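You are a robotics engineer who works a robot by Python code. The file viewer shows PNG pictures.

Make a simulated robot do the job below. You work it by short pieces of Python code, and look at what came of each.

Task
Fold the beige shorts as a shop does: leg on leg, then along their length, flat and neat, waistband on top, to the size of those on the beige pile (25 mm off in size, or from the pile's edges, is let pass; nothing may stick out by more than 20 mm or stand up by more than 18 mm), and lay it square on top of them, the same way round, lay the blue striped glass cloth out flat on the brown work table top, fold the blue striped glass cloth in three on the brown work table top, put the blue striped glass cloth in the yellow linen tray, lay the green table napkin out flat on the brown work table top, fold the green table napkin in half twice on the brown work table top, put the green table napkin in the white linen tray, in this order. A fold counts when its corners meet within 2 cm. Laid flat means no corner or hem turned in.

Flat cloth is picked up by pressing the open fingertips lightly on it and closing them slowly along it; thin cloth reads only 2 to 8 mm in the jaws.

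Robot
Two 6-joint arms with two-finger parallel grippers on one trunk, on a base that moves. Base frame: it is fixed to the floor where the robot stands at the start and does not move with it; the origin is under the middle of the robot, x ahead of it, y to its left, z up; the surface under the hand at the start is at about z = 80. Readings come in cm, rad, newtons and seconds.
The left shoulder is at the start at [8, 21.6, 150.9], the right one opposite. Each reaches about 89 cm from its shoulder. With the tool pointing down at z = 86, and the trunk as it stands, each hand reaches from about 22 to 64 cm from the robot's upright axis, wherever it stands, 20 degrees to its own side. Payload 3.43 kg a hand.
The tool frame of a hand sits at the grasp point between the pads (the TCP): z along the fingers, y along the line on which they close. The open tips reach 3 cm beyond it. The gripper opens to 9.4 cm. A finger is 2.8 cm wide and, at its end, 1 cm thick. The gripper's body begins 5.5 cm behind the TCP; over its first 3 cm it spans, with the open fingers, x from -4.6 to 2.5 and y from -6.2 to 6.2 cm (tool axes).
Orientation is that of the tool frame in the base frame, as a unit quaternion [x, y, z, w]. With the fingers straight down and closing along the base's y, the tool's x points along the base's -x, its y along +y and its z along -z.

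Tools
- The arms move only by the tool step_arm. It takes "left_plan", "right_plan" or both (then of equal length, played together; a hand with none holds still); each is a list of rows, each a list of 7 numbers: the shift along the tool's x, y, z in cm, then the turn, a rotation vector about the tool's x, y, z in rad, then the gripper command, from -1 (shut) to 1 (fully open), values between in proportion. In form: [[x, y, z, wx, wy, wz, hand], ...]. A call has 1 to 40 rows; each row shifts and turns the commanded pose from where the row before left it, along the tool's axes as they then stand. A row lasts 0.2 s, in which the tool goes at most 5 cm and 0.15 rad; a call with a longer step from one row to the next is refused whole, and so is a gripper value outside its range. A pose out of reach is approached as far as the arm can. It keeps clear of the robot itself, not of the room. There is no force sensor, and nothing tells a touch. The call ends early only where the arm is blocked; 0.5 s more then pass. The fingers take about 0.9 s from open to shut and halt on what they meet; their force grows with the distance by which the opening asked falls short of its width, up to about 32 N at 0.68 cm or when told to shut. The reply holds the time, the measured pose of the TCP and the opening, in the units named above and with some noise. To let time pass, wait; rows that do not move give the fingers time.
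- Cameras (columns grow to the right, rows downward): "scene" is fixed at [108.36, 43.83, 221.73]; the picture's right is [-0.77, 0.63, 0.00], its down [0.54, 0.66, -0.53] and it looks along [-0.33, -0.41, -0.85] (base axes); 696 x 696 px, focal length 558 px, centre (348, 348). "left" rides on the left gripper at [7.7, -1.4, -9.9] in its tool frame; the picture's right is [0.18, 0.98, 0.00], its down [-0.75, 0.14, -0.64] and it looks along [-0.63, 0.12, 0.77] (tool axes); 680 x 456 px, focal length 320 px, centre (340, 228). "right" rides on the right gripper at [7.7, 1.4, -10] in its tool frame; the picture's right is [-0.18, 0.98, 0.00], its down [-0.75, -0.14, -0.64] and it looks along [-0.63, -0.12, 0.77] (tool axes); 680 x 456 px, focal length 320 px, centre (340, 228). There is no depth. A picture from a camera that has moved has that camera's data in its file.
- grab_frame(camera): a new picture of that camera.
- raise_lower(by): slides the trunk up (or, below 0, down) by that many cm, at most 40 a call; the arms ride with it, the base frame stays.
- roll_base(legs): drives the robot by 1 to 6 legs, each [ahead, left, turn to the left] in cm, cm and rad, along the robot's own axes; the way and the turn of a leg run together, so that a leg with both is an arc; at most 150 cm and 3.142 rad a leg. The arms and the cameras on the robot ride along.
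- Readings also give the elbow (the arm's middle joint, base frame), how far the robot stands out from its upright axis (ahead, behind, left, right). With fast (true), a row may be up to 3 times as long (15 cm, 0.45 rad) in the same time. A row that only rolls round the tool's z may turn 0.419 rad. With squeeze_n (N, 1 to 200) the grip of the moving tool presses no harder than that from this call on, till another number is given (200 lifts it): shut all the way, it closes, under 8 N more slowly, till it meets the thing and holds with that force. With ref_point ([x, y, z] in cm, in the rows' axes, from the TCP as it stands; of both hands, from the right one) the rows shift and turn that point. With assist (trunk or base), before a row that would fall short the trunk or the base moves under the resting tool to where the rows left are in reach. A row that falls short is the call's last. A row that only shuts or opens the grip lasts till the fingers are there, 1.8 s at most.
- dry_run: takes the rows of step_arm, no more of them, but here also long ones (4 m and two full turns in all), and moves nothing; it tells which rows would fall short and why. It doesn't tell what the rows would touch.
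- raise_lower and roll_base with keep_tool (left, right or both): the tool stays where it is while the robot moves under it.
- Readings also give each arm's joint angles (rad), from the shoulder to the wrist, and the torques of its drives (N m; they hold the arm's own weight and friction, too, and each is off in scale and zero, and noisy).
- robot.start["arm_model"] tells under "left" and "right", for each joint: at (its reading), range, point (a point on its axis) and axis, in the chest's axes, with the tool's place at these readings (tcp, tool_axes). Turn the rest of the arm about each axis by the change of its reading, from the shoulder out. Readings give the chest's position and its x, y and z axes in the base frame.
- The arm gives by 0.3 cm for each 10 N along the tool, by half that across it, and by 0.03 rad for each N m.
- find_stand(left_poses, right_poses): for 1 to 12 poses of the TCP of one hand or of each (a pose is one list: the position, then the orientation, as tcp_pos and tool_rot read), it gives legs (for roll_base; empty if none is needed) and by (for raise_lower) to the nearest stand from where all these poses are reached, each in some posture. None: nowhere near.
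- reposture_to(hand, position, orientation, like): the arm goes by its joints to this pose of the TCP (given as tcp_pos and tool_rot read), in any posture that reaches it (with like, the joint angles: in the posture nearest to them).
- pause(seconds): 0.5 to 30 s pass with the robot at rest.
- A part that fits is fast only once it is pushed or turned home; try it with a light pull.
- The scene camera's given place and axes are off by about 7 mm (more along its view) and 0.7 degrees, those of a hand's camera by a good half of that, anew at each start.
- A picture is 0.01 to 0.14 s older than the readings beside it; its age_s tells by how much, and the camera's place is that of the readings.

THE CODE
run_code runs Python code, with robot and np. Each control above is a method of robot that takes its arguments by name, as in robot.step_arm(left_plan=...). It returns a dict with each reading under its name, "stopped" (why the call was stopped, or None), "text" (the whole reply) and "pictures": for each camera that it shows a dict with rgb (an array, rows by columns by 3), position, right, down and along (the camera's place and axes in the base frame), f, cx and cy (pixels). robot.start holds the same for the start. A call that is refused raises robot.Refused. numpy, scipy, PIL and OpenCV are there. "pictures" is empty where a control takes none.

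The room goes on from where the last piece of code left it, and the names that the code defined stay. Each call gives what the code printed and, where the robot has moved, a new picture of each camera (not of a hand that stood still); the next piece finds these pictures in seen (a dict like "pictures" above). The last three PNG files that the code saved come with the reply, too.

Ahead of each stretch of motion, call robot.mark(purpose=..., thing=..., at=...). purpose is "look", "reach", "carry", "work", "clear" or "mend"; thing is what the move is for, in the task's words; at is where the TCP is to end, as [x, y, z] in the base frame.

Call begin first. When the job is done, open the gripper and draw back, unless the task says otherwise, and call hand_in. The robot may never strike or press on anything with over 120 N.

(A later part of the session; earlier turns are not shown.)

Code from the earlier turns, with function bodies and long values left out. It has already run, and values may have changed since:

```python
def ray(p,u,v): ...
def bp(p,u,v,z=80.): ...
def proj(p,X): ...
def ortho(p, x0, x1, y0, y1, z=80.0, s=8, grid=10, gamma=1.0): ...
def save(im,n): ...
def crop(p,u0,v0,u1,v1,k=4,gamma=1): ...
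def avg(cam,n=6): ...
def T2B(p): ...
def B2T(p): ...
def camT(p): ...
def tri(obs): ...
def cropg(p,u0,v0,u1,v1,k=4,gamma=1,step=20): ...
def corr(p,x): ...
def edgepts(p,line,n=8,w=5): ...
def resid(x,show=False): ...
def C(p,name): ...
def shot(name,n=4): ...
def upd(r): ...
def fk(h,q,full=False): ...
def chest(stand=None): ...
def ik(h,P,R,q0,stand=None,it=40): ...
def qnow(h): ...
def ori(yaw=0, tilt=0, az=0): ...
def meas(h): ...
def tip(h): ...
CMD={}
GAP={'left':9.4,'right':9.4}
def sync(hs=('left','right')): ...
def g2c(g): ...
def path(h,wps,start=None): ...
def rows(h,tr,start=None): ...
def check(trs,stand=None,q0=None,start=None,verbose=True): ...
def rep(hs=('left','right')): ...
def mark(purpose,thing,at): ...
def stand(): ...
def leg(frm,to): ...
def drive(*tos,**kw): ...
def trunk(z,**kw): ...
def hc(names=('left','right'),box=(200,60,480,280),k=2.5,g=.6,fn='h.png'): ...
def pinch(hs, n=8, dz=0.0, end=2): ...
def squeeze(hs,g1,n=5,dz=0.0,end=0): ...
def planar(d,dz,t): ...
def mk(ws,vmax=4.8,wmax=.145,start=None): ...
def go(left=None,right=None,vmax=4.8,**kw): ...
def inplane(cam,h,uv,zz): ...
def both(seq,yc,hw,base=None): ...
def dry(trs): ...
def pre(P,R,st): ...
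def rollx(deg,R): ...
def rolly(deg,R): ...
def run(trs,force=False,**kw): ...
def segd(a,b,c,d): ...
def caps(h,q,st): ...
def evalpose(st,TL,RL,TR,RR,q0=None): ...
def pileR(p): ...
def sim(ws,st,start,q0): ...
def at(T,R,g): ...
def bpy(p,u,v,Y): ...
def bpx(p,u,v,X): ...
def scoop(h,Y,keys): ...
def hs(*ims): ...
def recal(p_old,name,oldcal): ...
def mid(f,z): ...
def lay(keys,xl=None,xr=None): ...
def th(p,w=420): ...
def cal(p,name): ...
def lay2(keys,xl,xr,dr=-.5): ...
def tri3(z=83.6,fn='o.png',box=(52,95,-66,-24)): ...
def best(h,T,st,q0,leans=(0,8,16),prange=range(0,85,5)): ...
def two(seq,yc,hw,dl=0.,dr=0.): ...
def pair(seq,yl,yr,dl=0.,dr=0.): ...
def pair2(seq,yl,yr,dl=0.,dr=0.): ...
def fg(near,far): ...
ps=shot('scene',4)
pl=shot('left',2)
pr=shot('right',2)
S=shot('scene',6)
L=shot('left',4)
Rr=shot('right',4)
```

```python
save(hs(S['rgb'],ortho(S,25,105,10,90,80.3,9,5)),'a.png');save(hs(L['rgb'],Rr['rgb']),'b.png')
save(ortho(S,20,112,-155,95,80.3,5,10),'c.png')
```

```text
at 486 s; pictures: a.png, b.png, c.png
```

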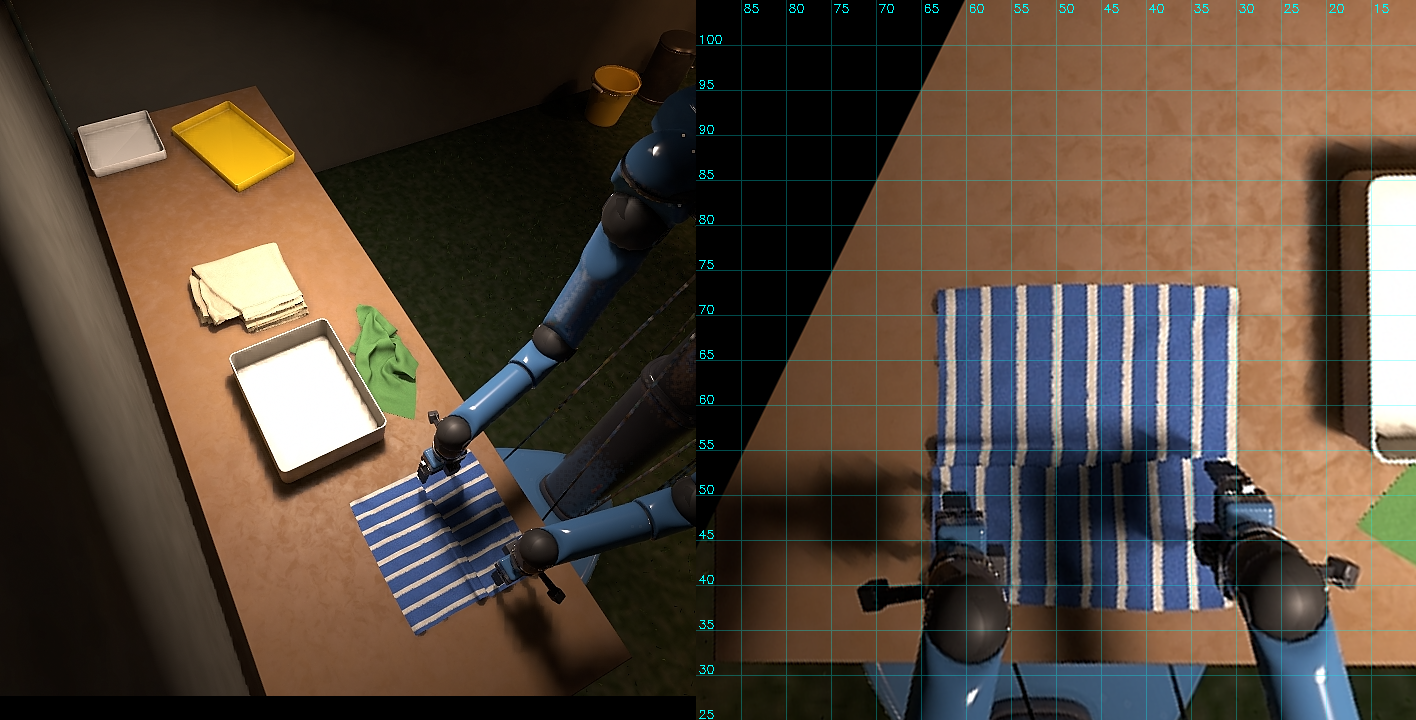

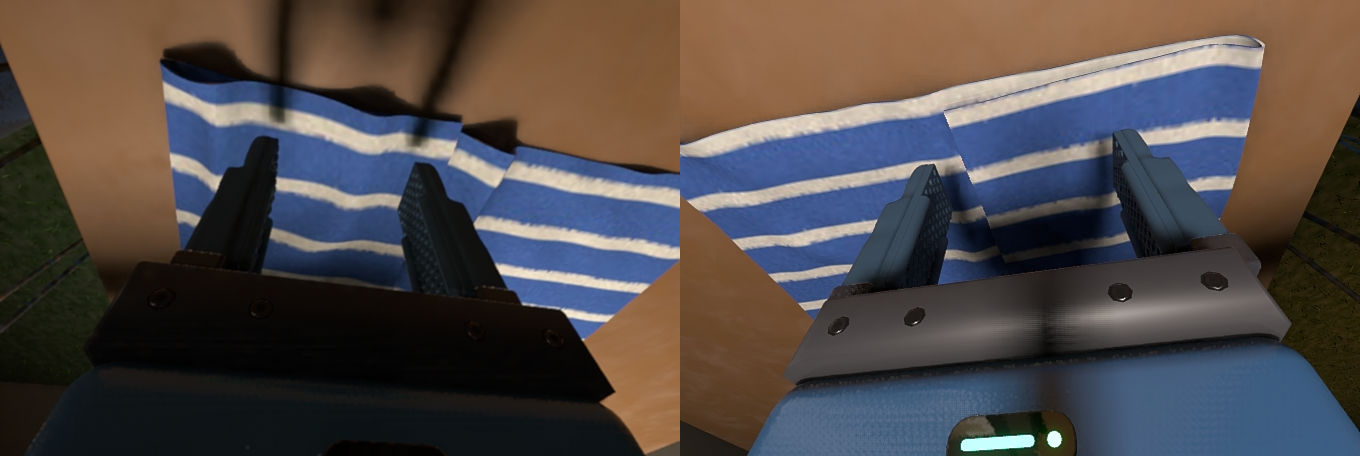

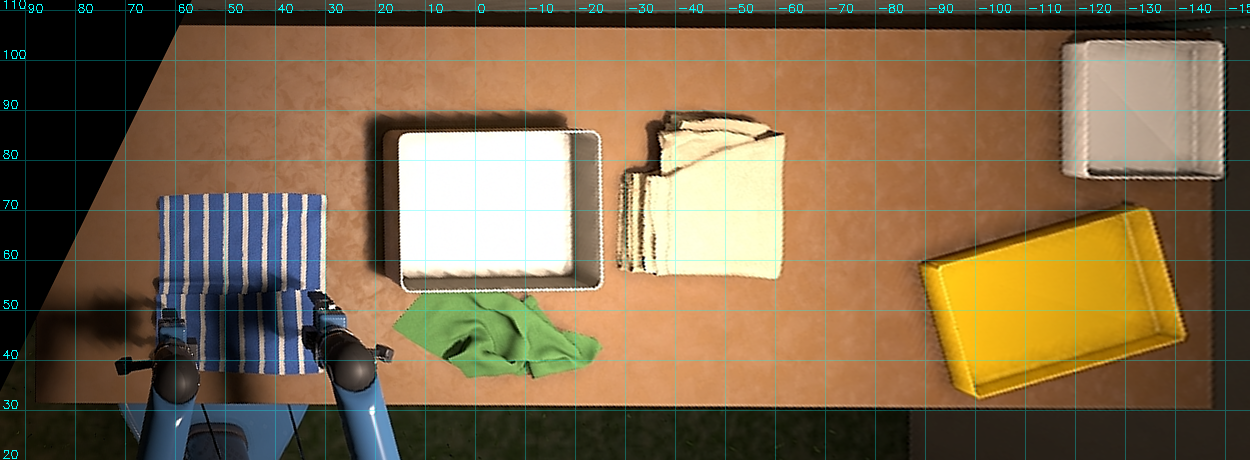

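```python
save(hs(ortho(L,35,76,52,68,80.4,24,2,0.7),ortho(Rr,35,76,26,42,80.3,24,2)),'a.png')
save(hs(cropg(L,380,80,600,260,4,0.7),cropg(Rr,200,70,420,250,4)),'b.png')
print(stand(), L['position'],Rr['position'])
```

```text
[ 8.02111942e+00  4.68505085e+01 -5.54111341e-03  1.50860000e+02] [46.08600749 68.90336341 96.20415042] [48.8366758  25.58504575 98.05170155]
at 486 s; pictures: a.png, b.png
```

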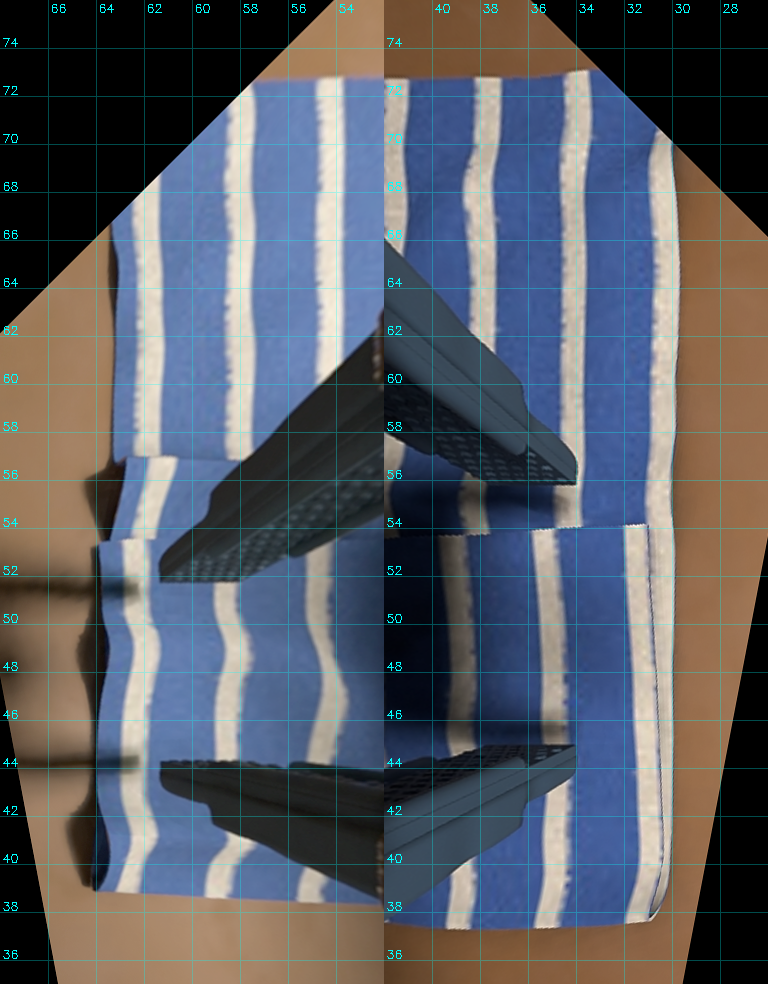

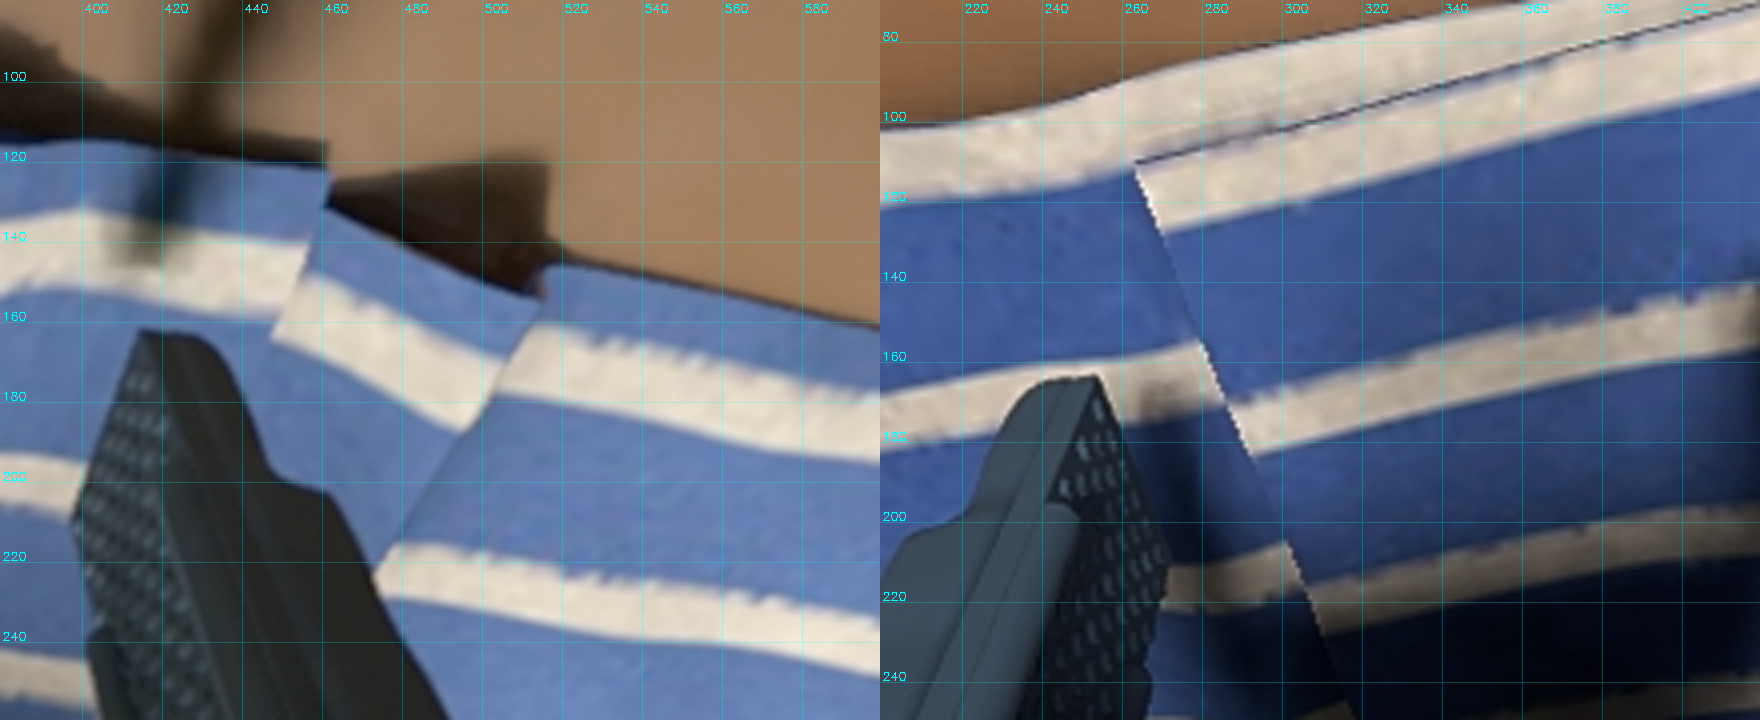

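```python
st=(8.02,46.85,-0.3,150.86)
start={h:(CMD[h][0],CMD[h][1],GAP[h]) for h in('left','right')};q0={h:qnow(h) for h in start}
s1,q1=sim(pair([(4,56.2,84,0,3.7),(3,56.2,80,0,3.7)],61.5,31.9),st,start,q0)
s2,q2=sim(pair([(5,56.5,90,5,0),(6,60,104,20,0),(6,65,116.5,34,0)],61.5,31.9),st,s1,q1)
s3,q3=sim(pair([(3,62,114,32,0),(3,53,110,28,0),(3,46,106,24,0),(4,39.5,102,20,0)],61.5,31.9),st,s2,q2)
s4,q4=sim(pair([(2,41,99,16,0),(2,43,95.4,12,0),(4,48.5,90.5,3,0),(4,53.5,85.5,-7,0),(4,58,81.4,-15,0)],61.5,31.9),st,s3,q3)
s5,q5=sim(pair([(3,59,81.6,-15,4.5),(4,63,82,-5,4.5),(4,62,90,0,4.5)],61.5,31.9),st,s4,q4)
```

```text
left n 7 OK err 0.001 marg 0.56@0 elbowz 115 dq 0.10 |q6|min 1.28 q4min 1.06 step 3.1 turn 0.000 [-0.16  0.21  1.06  0.   -1.28 -1.4 ]
right n 7 OK err 0.001 marg 0.52@0 elbowz 115 dq 0.09 |q6|min 1.27 q4min 1.05 step 2.2 turn 0.000 [-0.17  0.22  1.05 -0.   -1.27 -1.41]
left n 17 OK err 0.001 marg 0.23@15 elbowz 115 dq 0.12 |q6|min 1.30 q4min 1.11 step 2.8 turn 0.047 [-0.18  0.21  2.14 -0.11 -1.77 -1.43]
right n 17 OK err 0.001 marg 0.23@15 elbowz 115 dq 0.12 |q6|min 1.29 q4min 1.10 step 2.8 turn 0.047 [-0.19  0.22  2.13 -0.1  -1.76 -1.44]
left n 13 OK err 0.001 marg 0.16@10 elbowz 114 dq 0.09 |q6|min 1.58 q4min 2.14 step 3.6 turn 0.024 [-0.42 -0.51  2.41 -0.14 -1.58 -1.17]
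right n 13 OK err 0.001 marg 0.16@10 elbowz 114 dq 0.09 |q6|min 1.58 q4min 2.14 step 3.6 turn 0.024 [-0.41 -0.51  2.4  -0.14 -1.58 -1.19]
left n 16 OK err 0.000 marg 0.20@0 elbowz 114 dq 0.22 |q6|min 1.36 q4min 0.57 step 2.2 turn 0.044 [-0.14  0.54  0.57  0.04 -1.36 -1.44]
right n 16 OK err 0.000 marg 0.21@0 elbowz 114 dq 0.22 |q6|min 1.35 q4min 0.54 step 2.2 turn 0.044 [-0.14  0.55  0.54  0.04 -1.35 -1.45]
left n 11 OK err 0.001 marg 0.41@2 elbowz 118 dq 0.22 |q6|min 1.23 q4min 0.45 step 2.8 turn 0.051 [-0.14  0.31  1.25  0.   -1.56 -1.42]
right n 11 OK err 0.001 marg 0.37@2 elbowz 118 dq 0.23 |q6|min 1.21 q4min 0.41 step 2.8 turn 0.051 [-0.15  0.32  1.24 -0.   -1.56 -1.43]
at 486 s; pictures: none, as the robot has not moved
```

```python
mark('mend','blue striped glass cloth',[56.1,61.5,83])
go(left=[(4,[54.5,61.5,83.3],ori(-90,0,0),4.2),(2,[56.05,61.5,82.4],None,3.8),(2,[56.05,61.5,81.0],None,3.8)],
   right=[(4,[55.5,32.1,83.0],ori(90,0,0),3.8),(2,[56.15,31.9,81.8],None,3.8),(2,[56.15,31.9,80.7],None,3.8)])
L=shot('left',4);Rr=shot('right',4)
save(hs(ortho(L,48,76,54,68,80.4,30,2,0.7),ortho(Rr,48,76,26,40,80.4,30,2)),'a.png')
save(hs(crop(L,240,60,480,260,3,0.7),crop(Rr,200,60,440,260,3)),'b.png')
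```

```text
left n 8 OK err 0.001 marg 0.56@0 elbowz 115 dq 0.08 |q6|min 1.32 q4min 1.12 step 2.4 turn 0.000 [-0.16  0.2   1.12  0.   -1.32 -1.4 ]
right n 8 OK err 0.001 marg 0.52@0 elbowz 115 dq 0.09 |q6|min 1.30 q4min 1.09 step 2.0 turn 0.000 [-0.17  0.21  1.09 -0.   -1.3  -1.41]
  left tip [56.13 61.84 81.07] d [0.09 0.34 0.07] drot 0.004 gap 3.77 t 488.0
  right tip [56.23 32.04 80.61] d [ 0.1   0.15 -0.09] drot 0.006 gap 3.84 t 488.0
at 488 s; pictures: scene, right, left, a.png, b.png
```

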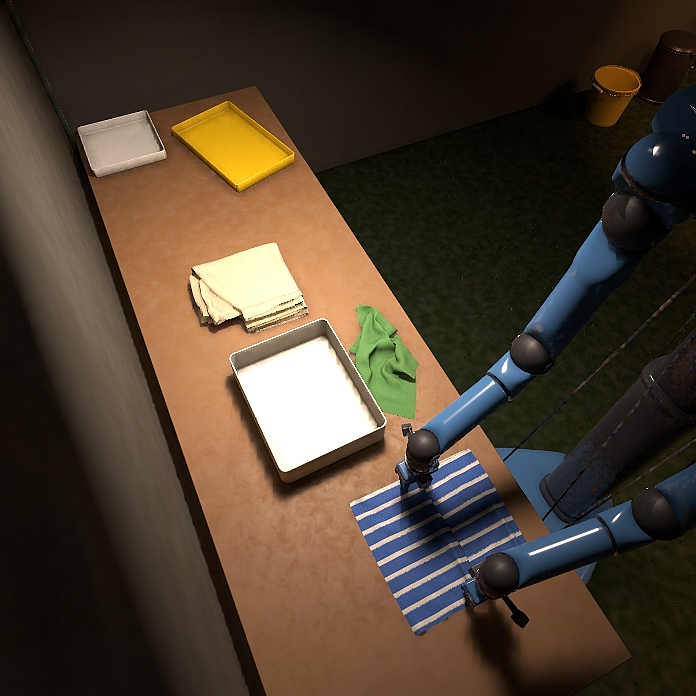

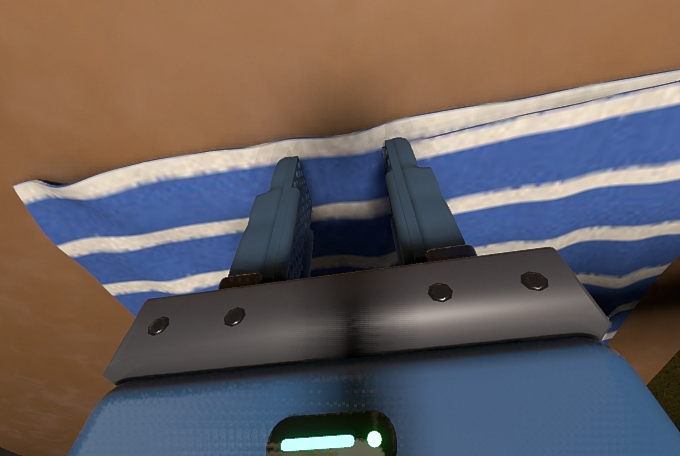

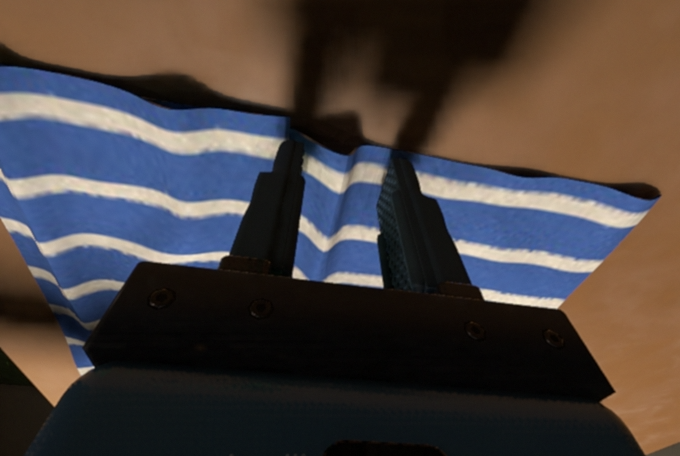

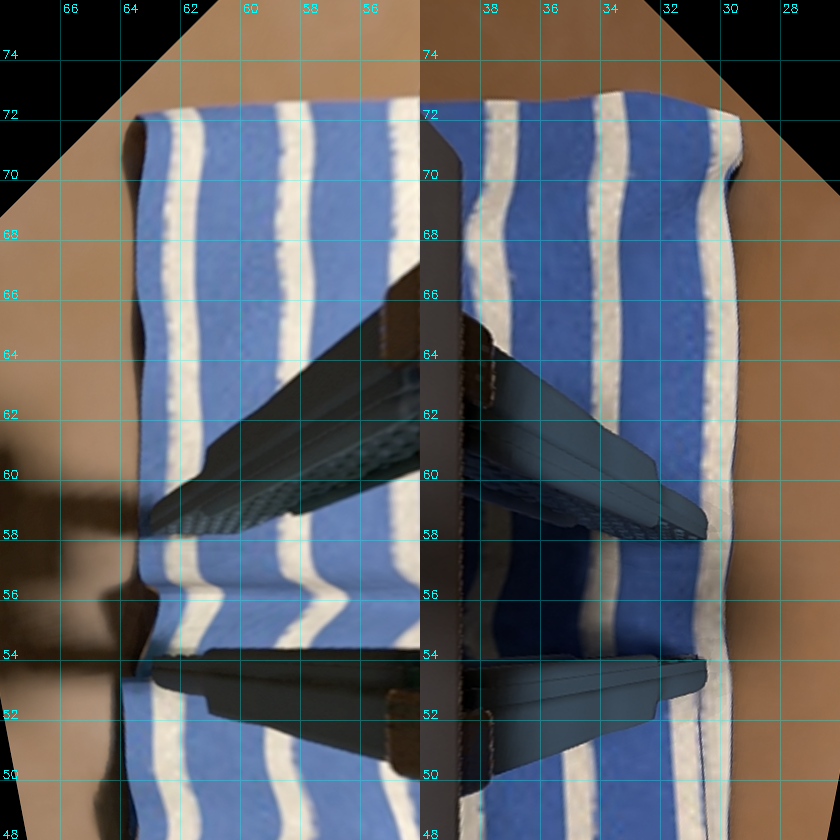

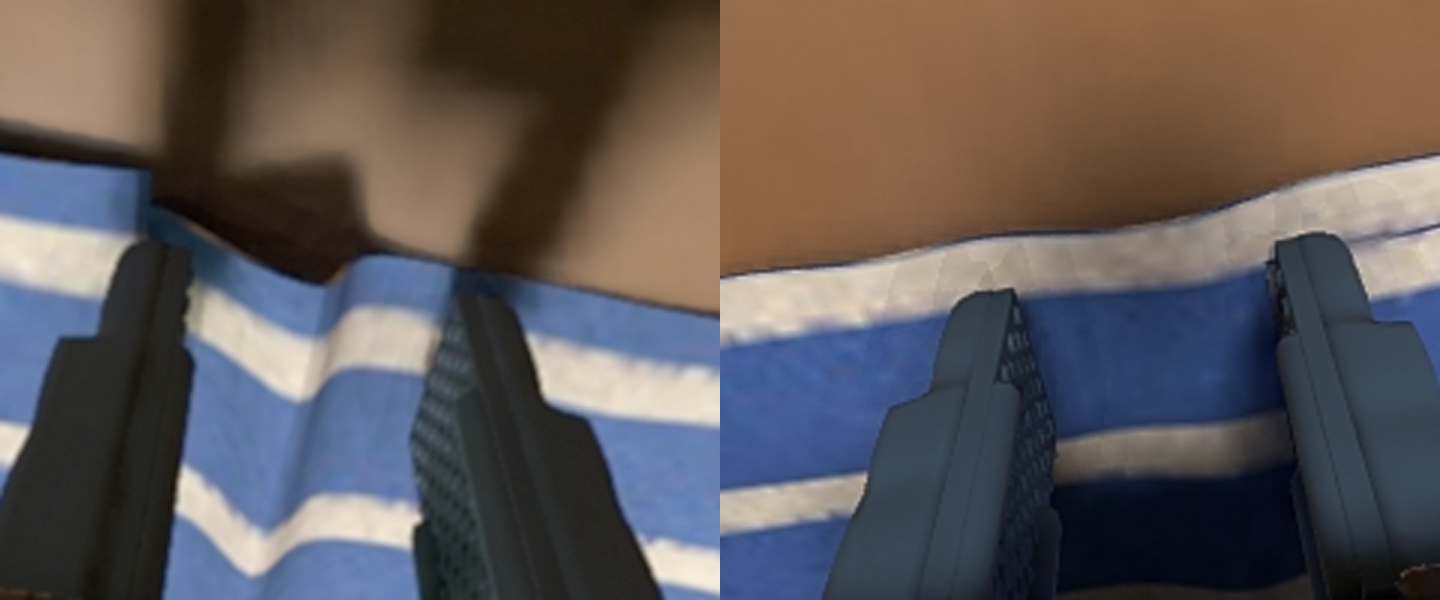

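```python
RL=ori(-90,0,0);RR=rolly(-1.2,ori(90,0,0))
go(left=[(1,[56.1,61.4,80.7],RL,3.8),(2,[56.1,61.4,79.92],None,3.8),(1,[56.1,61.4,79.9],None,3.8),(4,[56.1,61.4,79.92],None,1.9)],
   right=[(1,[56.55,31.9,80.65],RR,3.8),(2,[56.55,31.9,79.98],None,3.8),(1,[56.55,31.9,79.96],None,3.8),(4,[56.55,31.9,79.98],None,1.9)])
L=shot('left',4);Rr=shot('right',4)
save(hs(crop(L,240,60,480,260,3,0.7),crop(Rr,200,60,440,260,3)),'b.png')
```

```text
left n 8 OK err 0.001 marg 0.70@0 elbowz 116 dq 0.02 |q6|min 1.27 q4min 1.06 step 0.5 turn 0.000 [-0.17  0.21  1.06  0.   -1.27 -1.4 ]
right n 8 OK err 0.001 marg 0.70@0 elbowz 117 dq 0.02 |q6|min 1.28 q4min 1.01 step 0.5 turn 0.021 [-0.17  0.25  1.01  0.   -1.28 -1.41]
  left tip [56.01 61.55 80.26] d [-0.07  0.13  0.34] drot 0.008 gap 1.73 t 491.0
  right tip [56.66 31.99 80.27] d [0.11 0.08 0.29] drot 0.002 gap 1.81 t 491.0
at 491 s; pictures: scene, right, left, b.png
```

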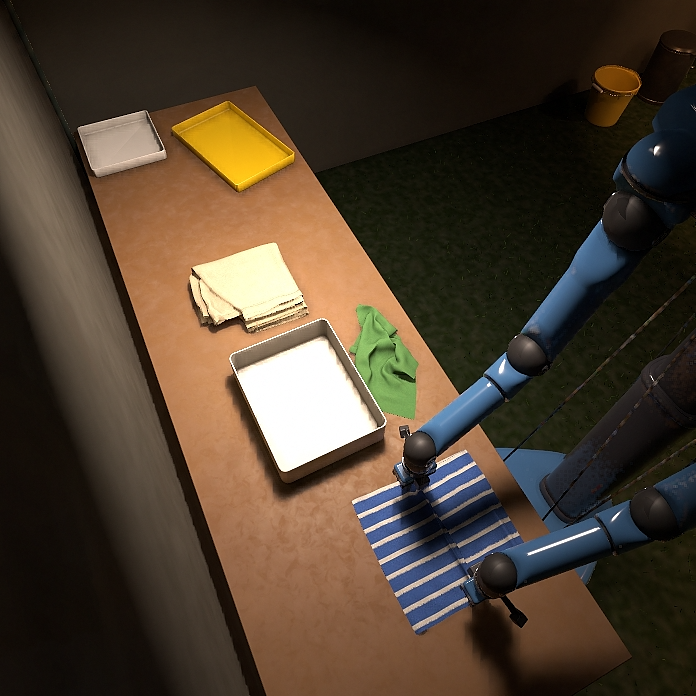

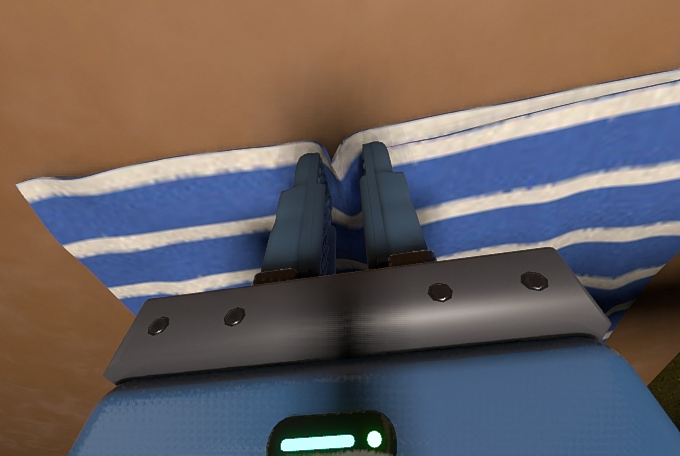

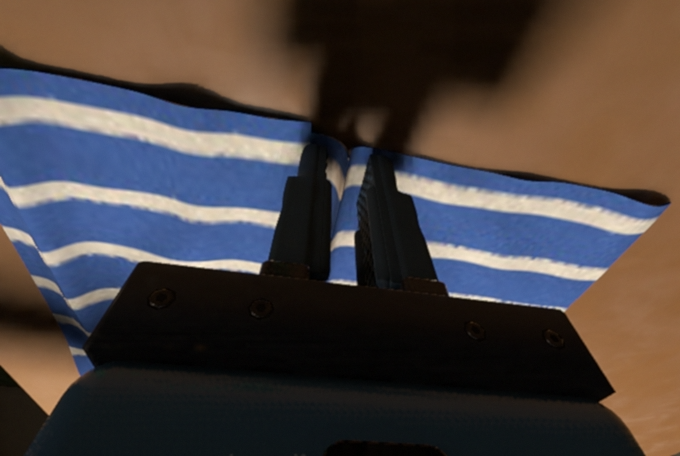

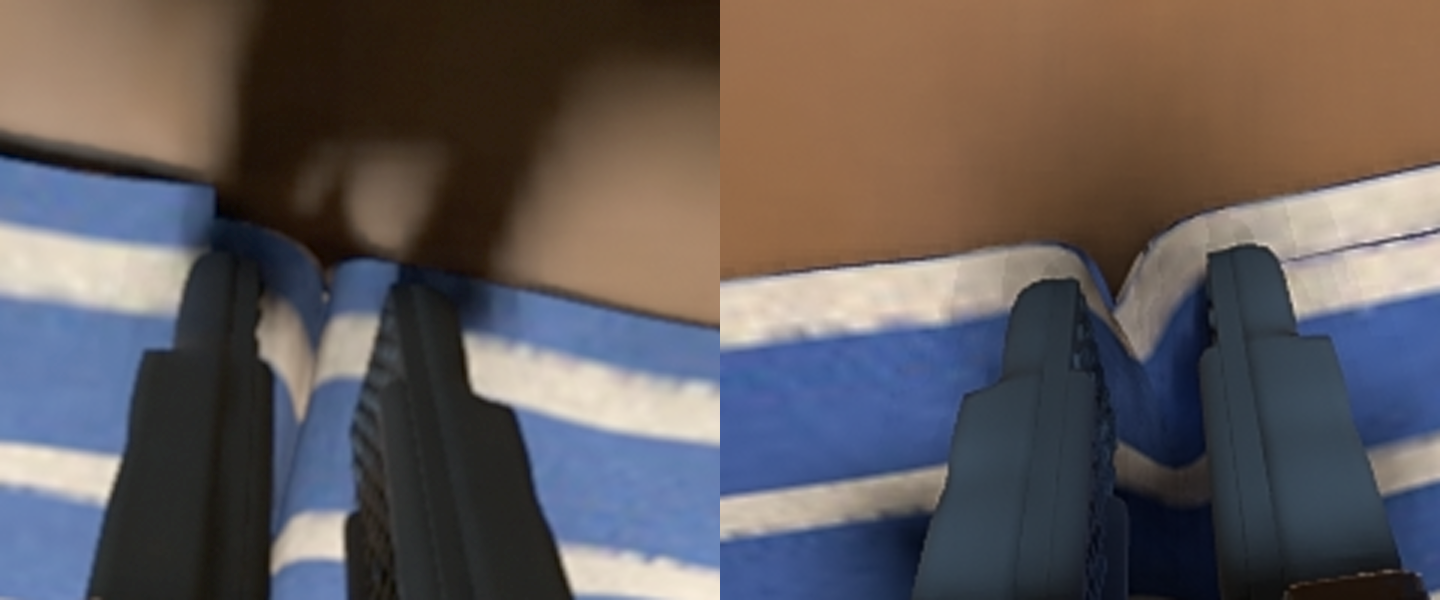

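```python
go(left=[(3,[56.1,61.4,79.98],None,.7),(1,[56.1,61.4,80.0],None,0),(3,[56.1,61.4,80.35],None,0),(5,[56.3,61.5,86.5],ori(-90,3,0),0)],
   right=[(3,[56.55,31.9,80.02],None,.7),(1,[56.55,31.9,80.04],None,0),(3,[56.55,31.9,80.4],None,0),(5,[56.5,31.8,87.0],ori(90,3,0),0)])
L=shot('left',4);Rr=shot('right',4)
save(hs(crop(L,240,60,480,260,3,0.7),crop(Rr,200,60,440,260,3)),'b.png')
```

```text
left n 12 OK err 0.001 marg 0.54@11 elbowz 115 dq 0.09 |q6|min 1.27 q4min 1.05 step 1.8 turn 0.013 [-0.16  0.12  1.39 -0.01 -1.46 -1.4 ]
right n 12 OK err 0.001 marg 0.53@11 elbowz 116 dq 0.10 |q6|min 1.28 q4min 1.00 step 1.9 turn 0.018 [-0.17  0.13  1.39 -0.01 -1.48 -1.4 ]
  left tip [56.35 61.77 86.6 ] d [0.06 0.26 0.1 ] drot 0.006 gap 0.25 t 494.9
  right tip [56.58 31.9  86.83] d [ 0.09  0.11 -0.17] drot 0.005 gap 0.25 t 494.9
at 495 s; pictures: scene, right, left, b.png
```

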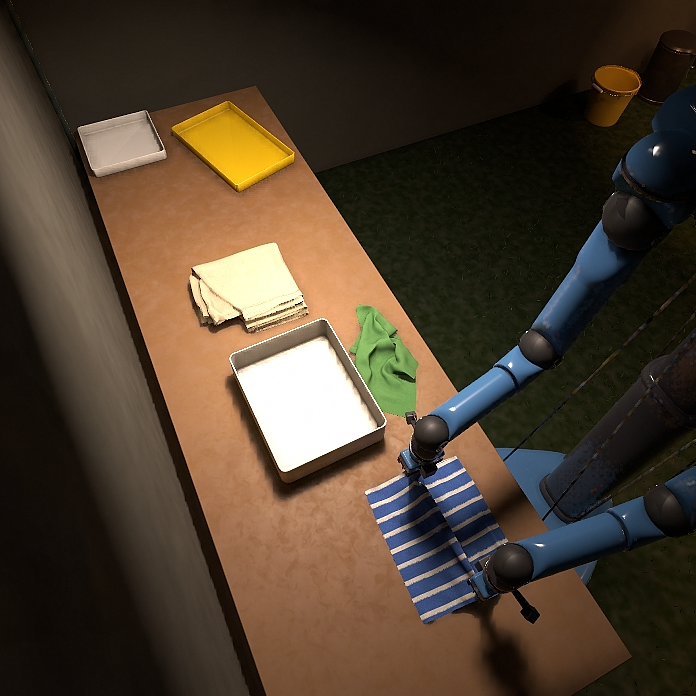

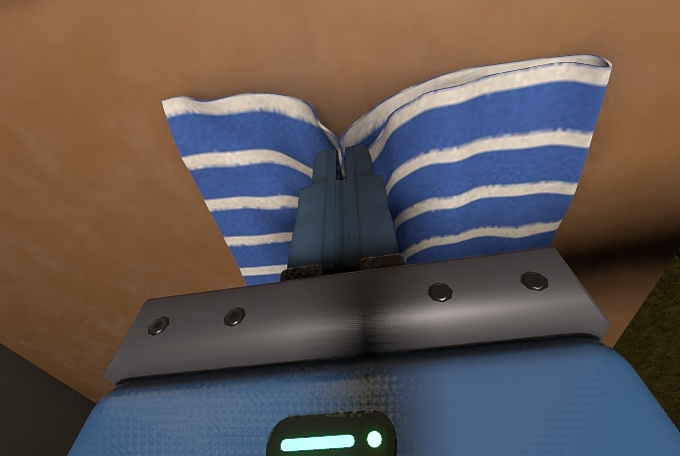

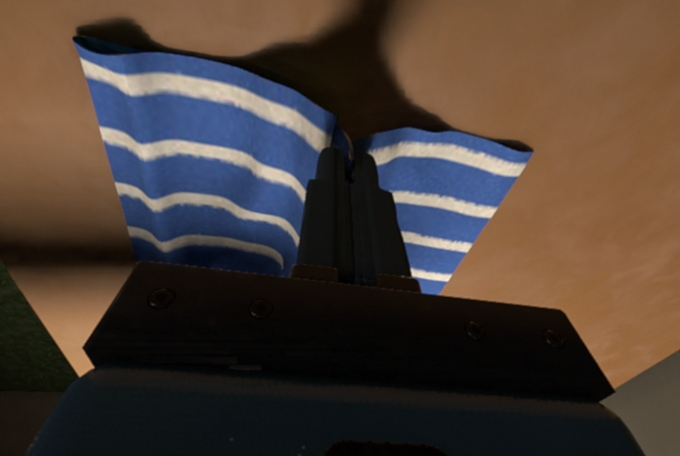

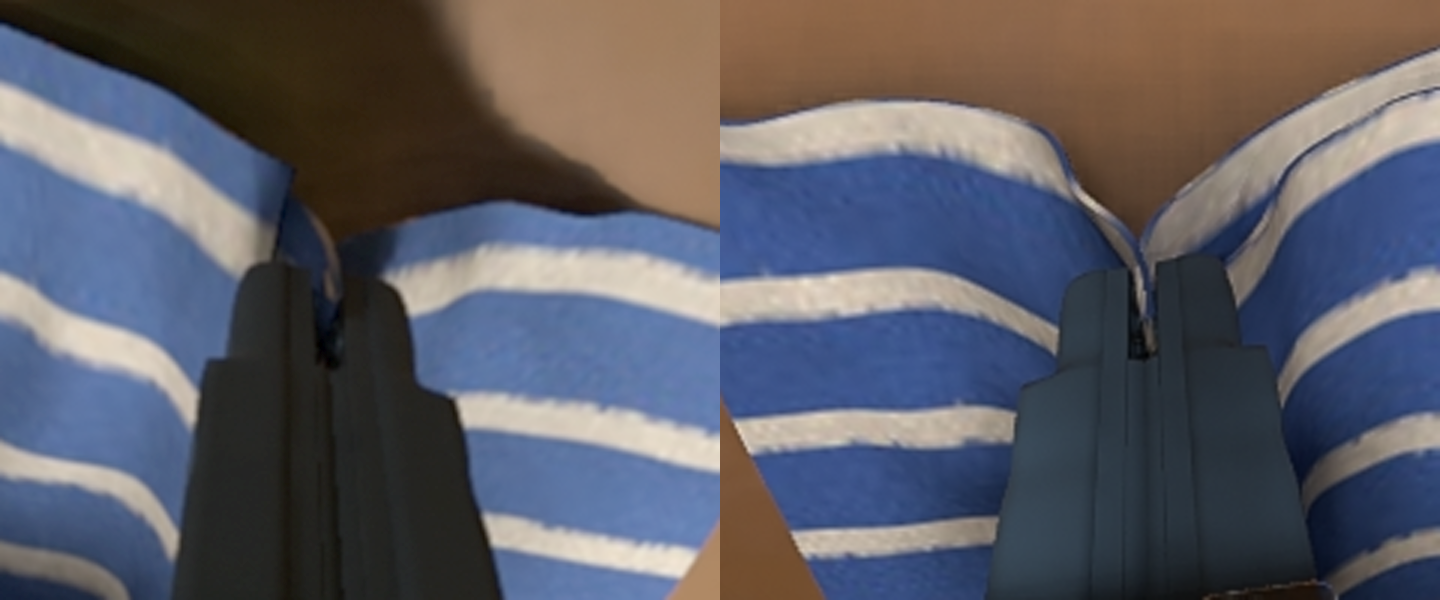

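```python
mark('work','blue striped glass cloth',[62,61.5,116])
w=pair([(4,56.8,94,10,0),(4,58.5,104,21,0),(6,62,114.3,32,0)],61.45,31.85)
go(**w)
S=shot('scene',4);L=shot('left',4);Rr=shot('right',4)
save(crop(S,320,380,600,660,3),'a.png')
```

```text
left n 14 OK err 0.001 marg 0.23@12 elbowz 115 dq 0.10 |q6|min 1.47 q4min 1.44 step 2.6 turn 0.050 [-0.2   0.13  2.19 -0.11 -1.77 -1.42]
right n 14 OK err 0.001 marg 0.23@12 elbowz 115 dq 0.09 |q6|min 1.49 q4min 1.45 step 2.6 turn 0.050 [-0.2   0.13  2.19 -0.1  -1.77 -1.43]
  left tip [ 62.14  61.54 114.2 ] d [ 0.14  0.09 -0.09] drot 0.004 gap 0.25 t 498.2
  right tip [ 62.16  31.9  114.16] d [ 0.17  0.05 -0.13] drot 0.004 gap 0.25 t 498.2
at 500 s; pictures: scene, right, left, a.png
```

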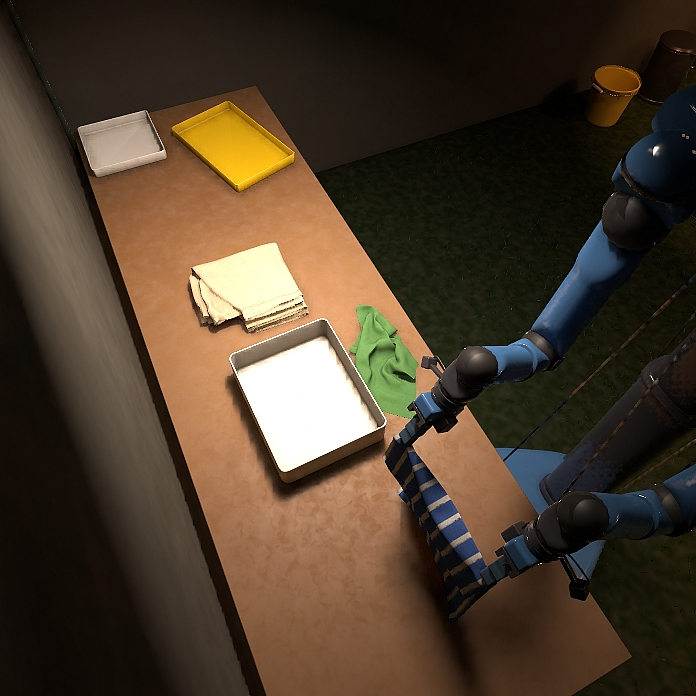

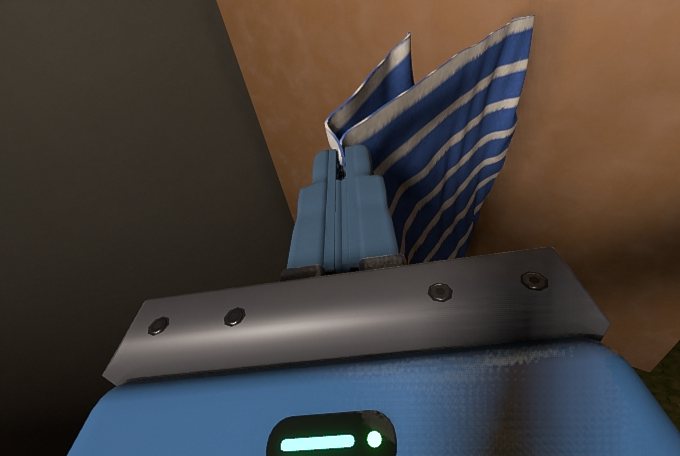

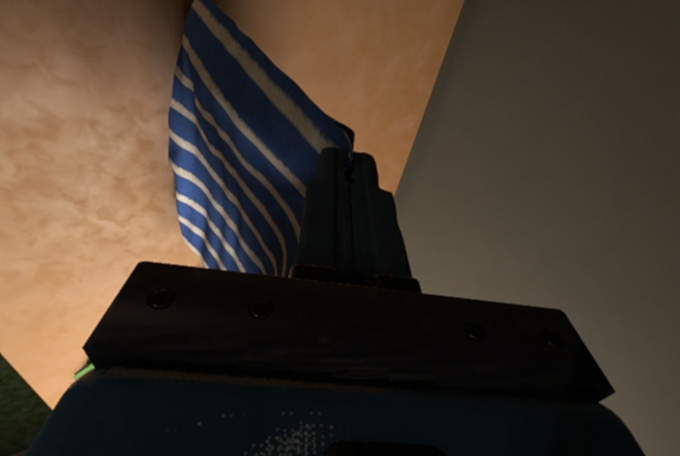

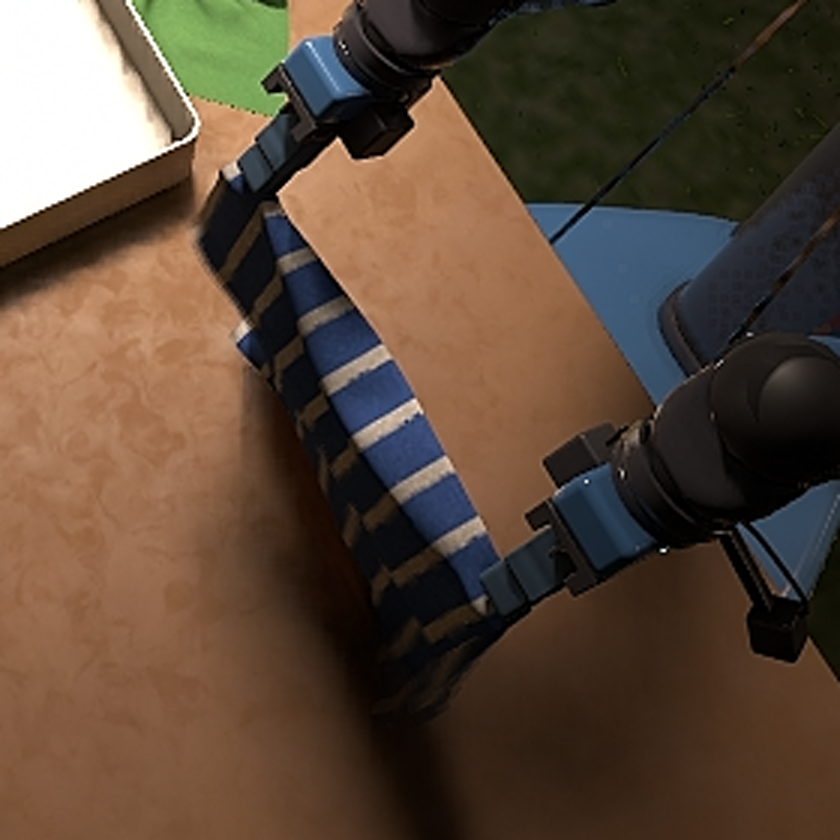

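```python
S=shot('scene',1);L=shot('left',1);Rr=shot('right',1)
save(hs(cropg(Rr,280,0,580,280,3),cropg(L,120,0,420,280,3,.7)),'a.png');save(cropg(S,360,420,520,640,5,.6),'b.png')
for z in(80.1,81,82): print(z,bp(Rr,533,16,z).round(1),bp(L,192,0,z).round(1),bp(L,169,150,z).round(1),bp(Rr,517,125,z).round(1))
```

```text
80.1 [58.9 32.4 80.1] [63.9 63.2 80.1] [59.2 45.7 80.1] [58.7 44.5 80.1]
81 [58.8 32.2 81. ] [63.7 63.4 81. ] [59.1 46.2 81. ] [58.6 44.1 81. ]
82 [58.7 32.  82. ] [63.5 63.5 82. ] [59.  46.7 82. ] [58.5 43.6 82. ]
at 501 s; pictures: a.png, b.png
```

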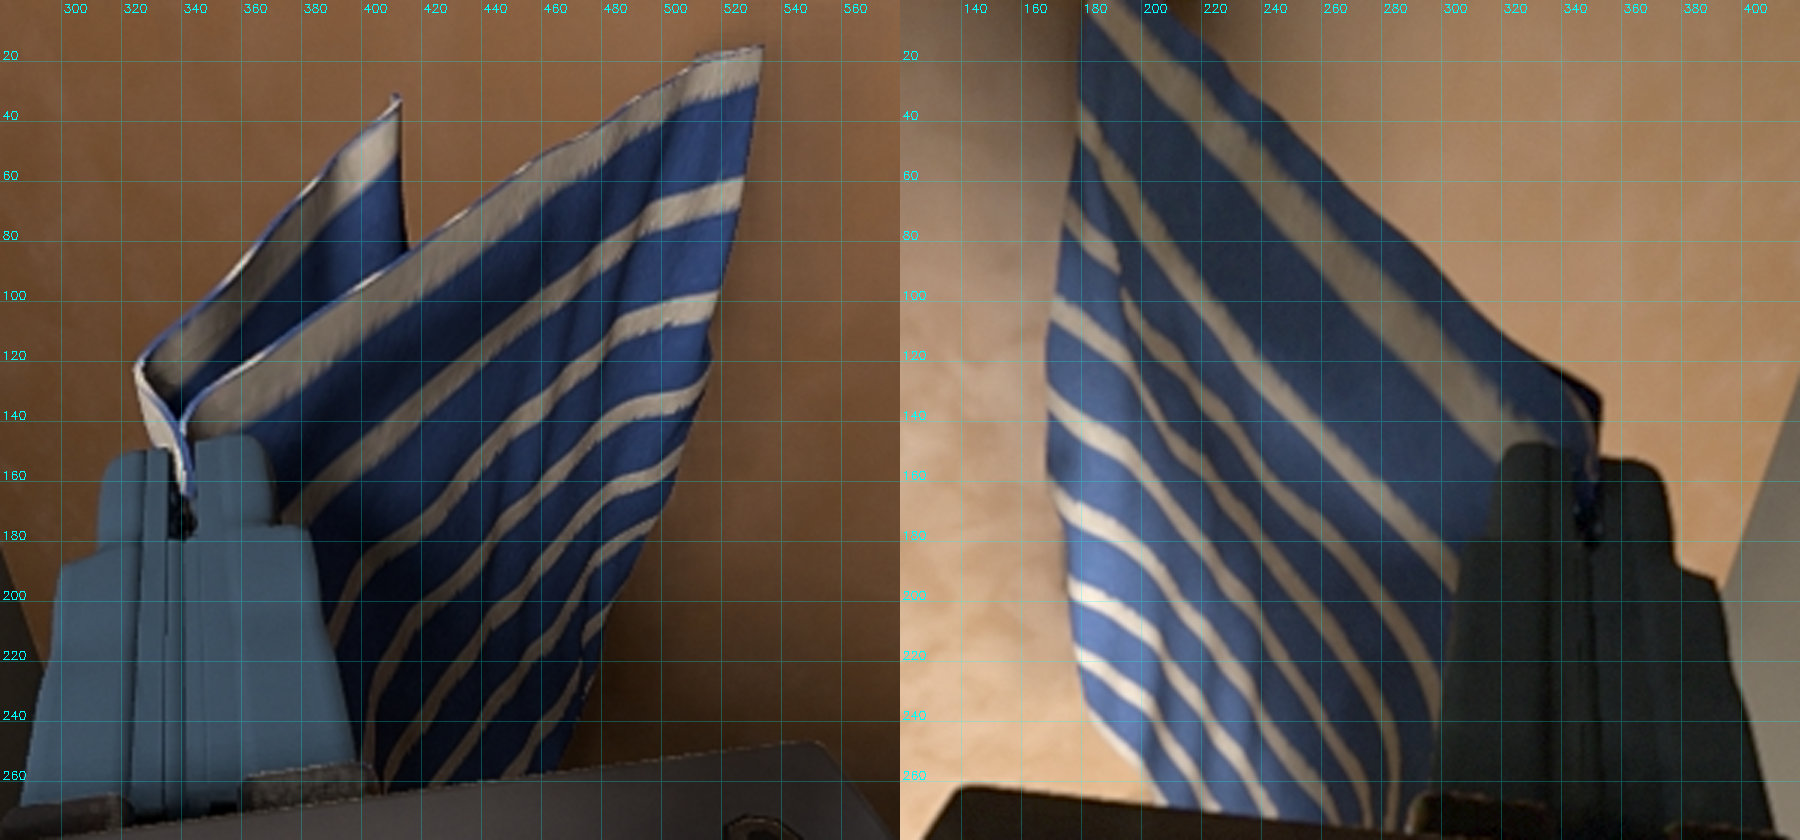

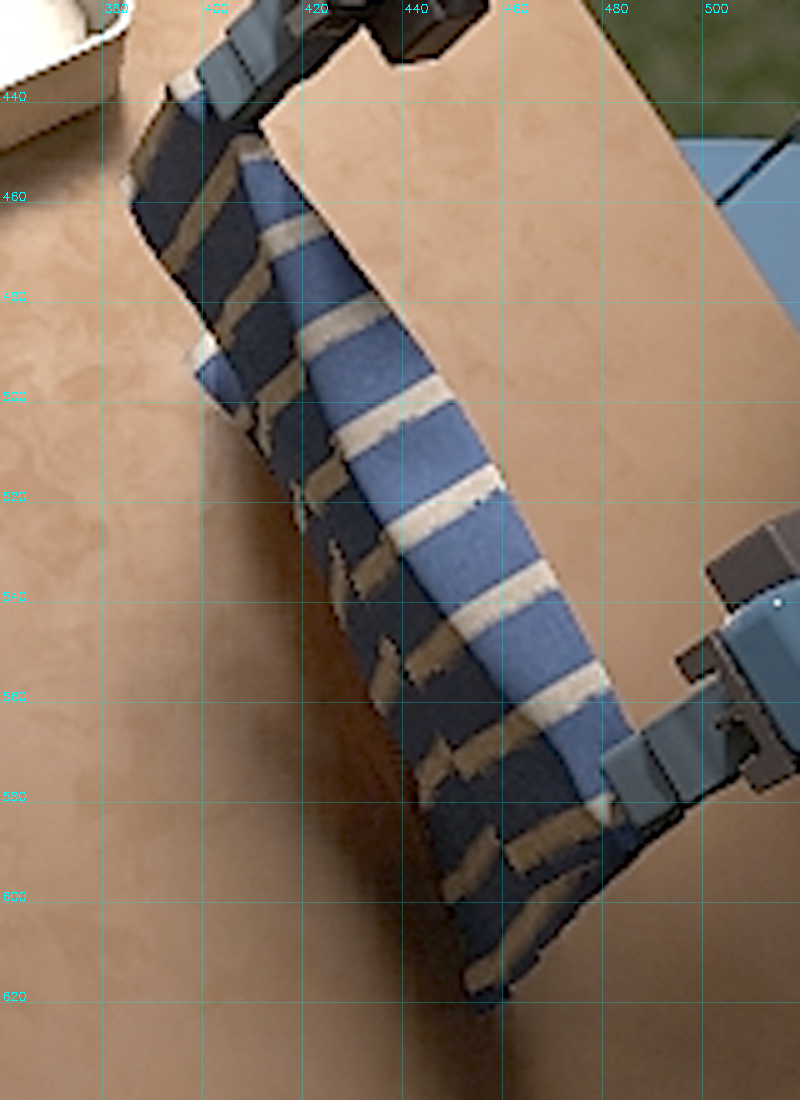

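```python
mark('work','blue striped glass cloth',[37,61.5,103])
w=pair([(4,56,113.7,32,0),(3,50.5,111.8,30,0),(3,44.8,108.2,26,0),(3,39.8,104.4,21,0),(3,37.6,100.8,17,0)],61.5,31.8)
go(**w)
S=shot('scene',4);L=shot('left',4);Rr=shot('right',4)
save(hs(crop(S,370,380,620,640,3),ortho(S,25,75,20,75,80.2,14,5)),'a.png')
```

```text
left n 16 OK err 0.000 marg 0.08@10 elbowz 114 dq 0.06 |q6|min 1.59 q4min 2.21 step 2.2 turn 0.030 [-0.44 -0.54  2.4  -0.13 -1.59 -1.15]
right n 16 OK err 0.000 marg 0.08@10 elbowz 114 dq 0.06 |q6|min 1.59 q4min 2.20 step 2.2 turn 0.030 [-0.42 -0.54  2.39 -0.12 -1.59 -1.17]
  left tip [ 37.75  61.76 100.78] d [ 0.15  0.25 -0.02] drot 0.003 gap 0.25 t 504.4
  right tip [ 37.75  31.88 100.75] d [ 0.15  0.08 -0.05] drot 0.005 gap 0.25 t 504.4
at 505 s; pictures: scene, right, left, a.png
```

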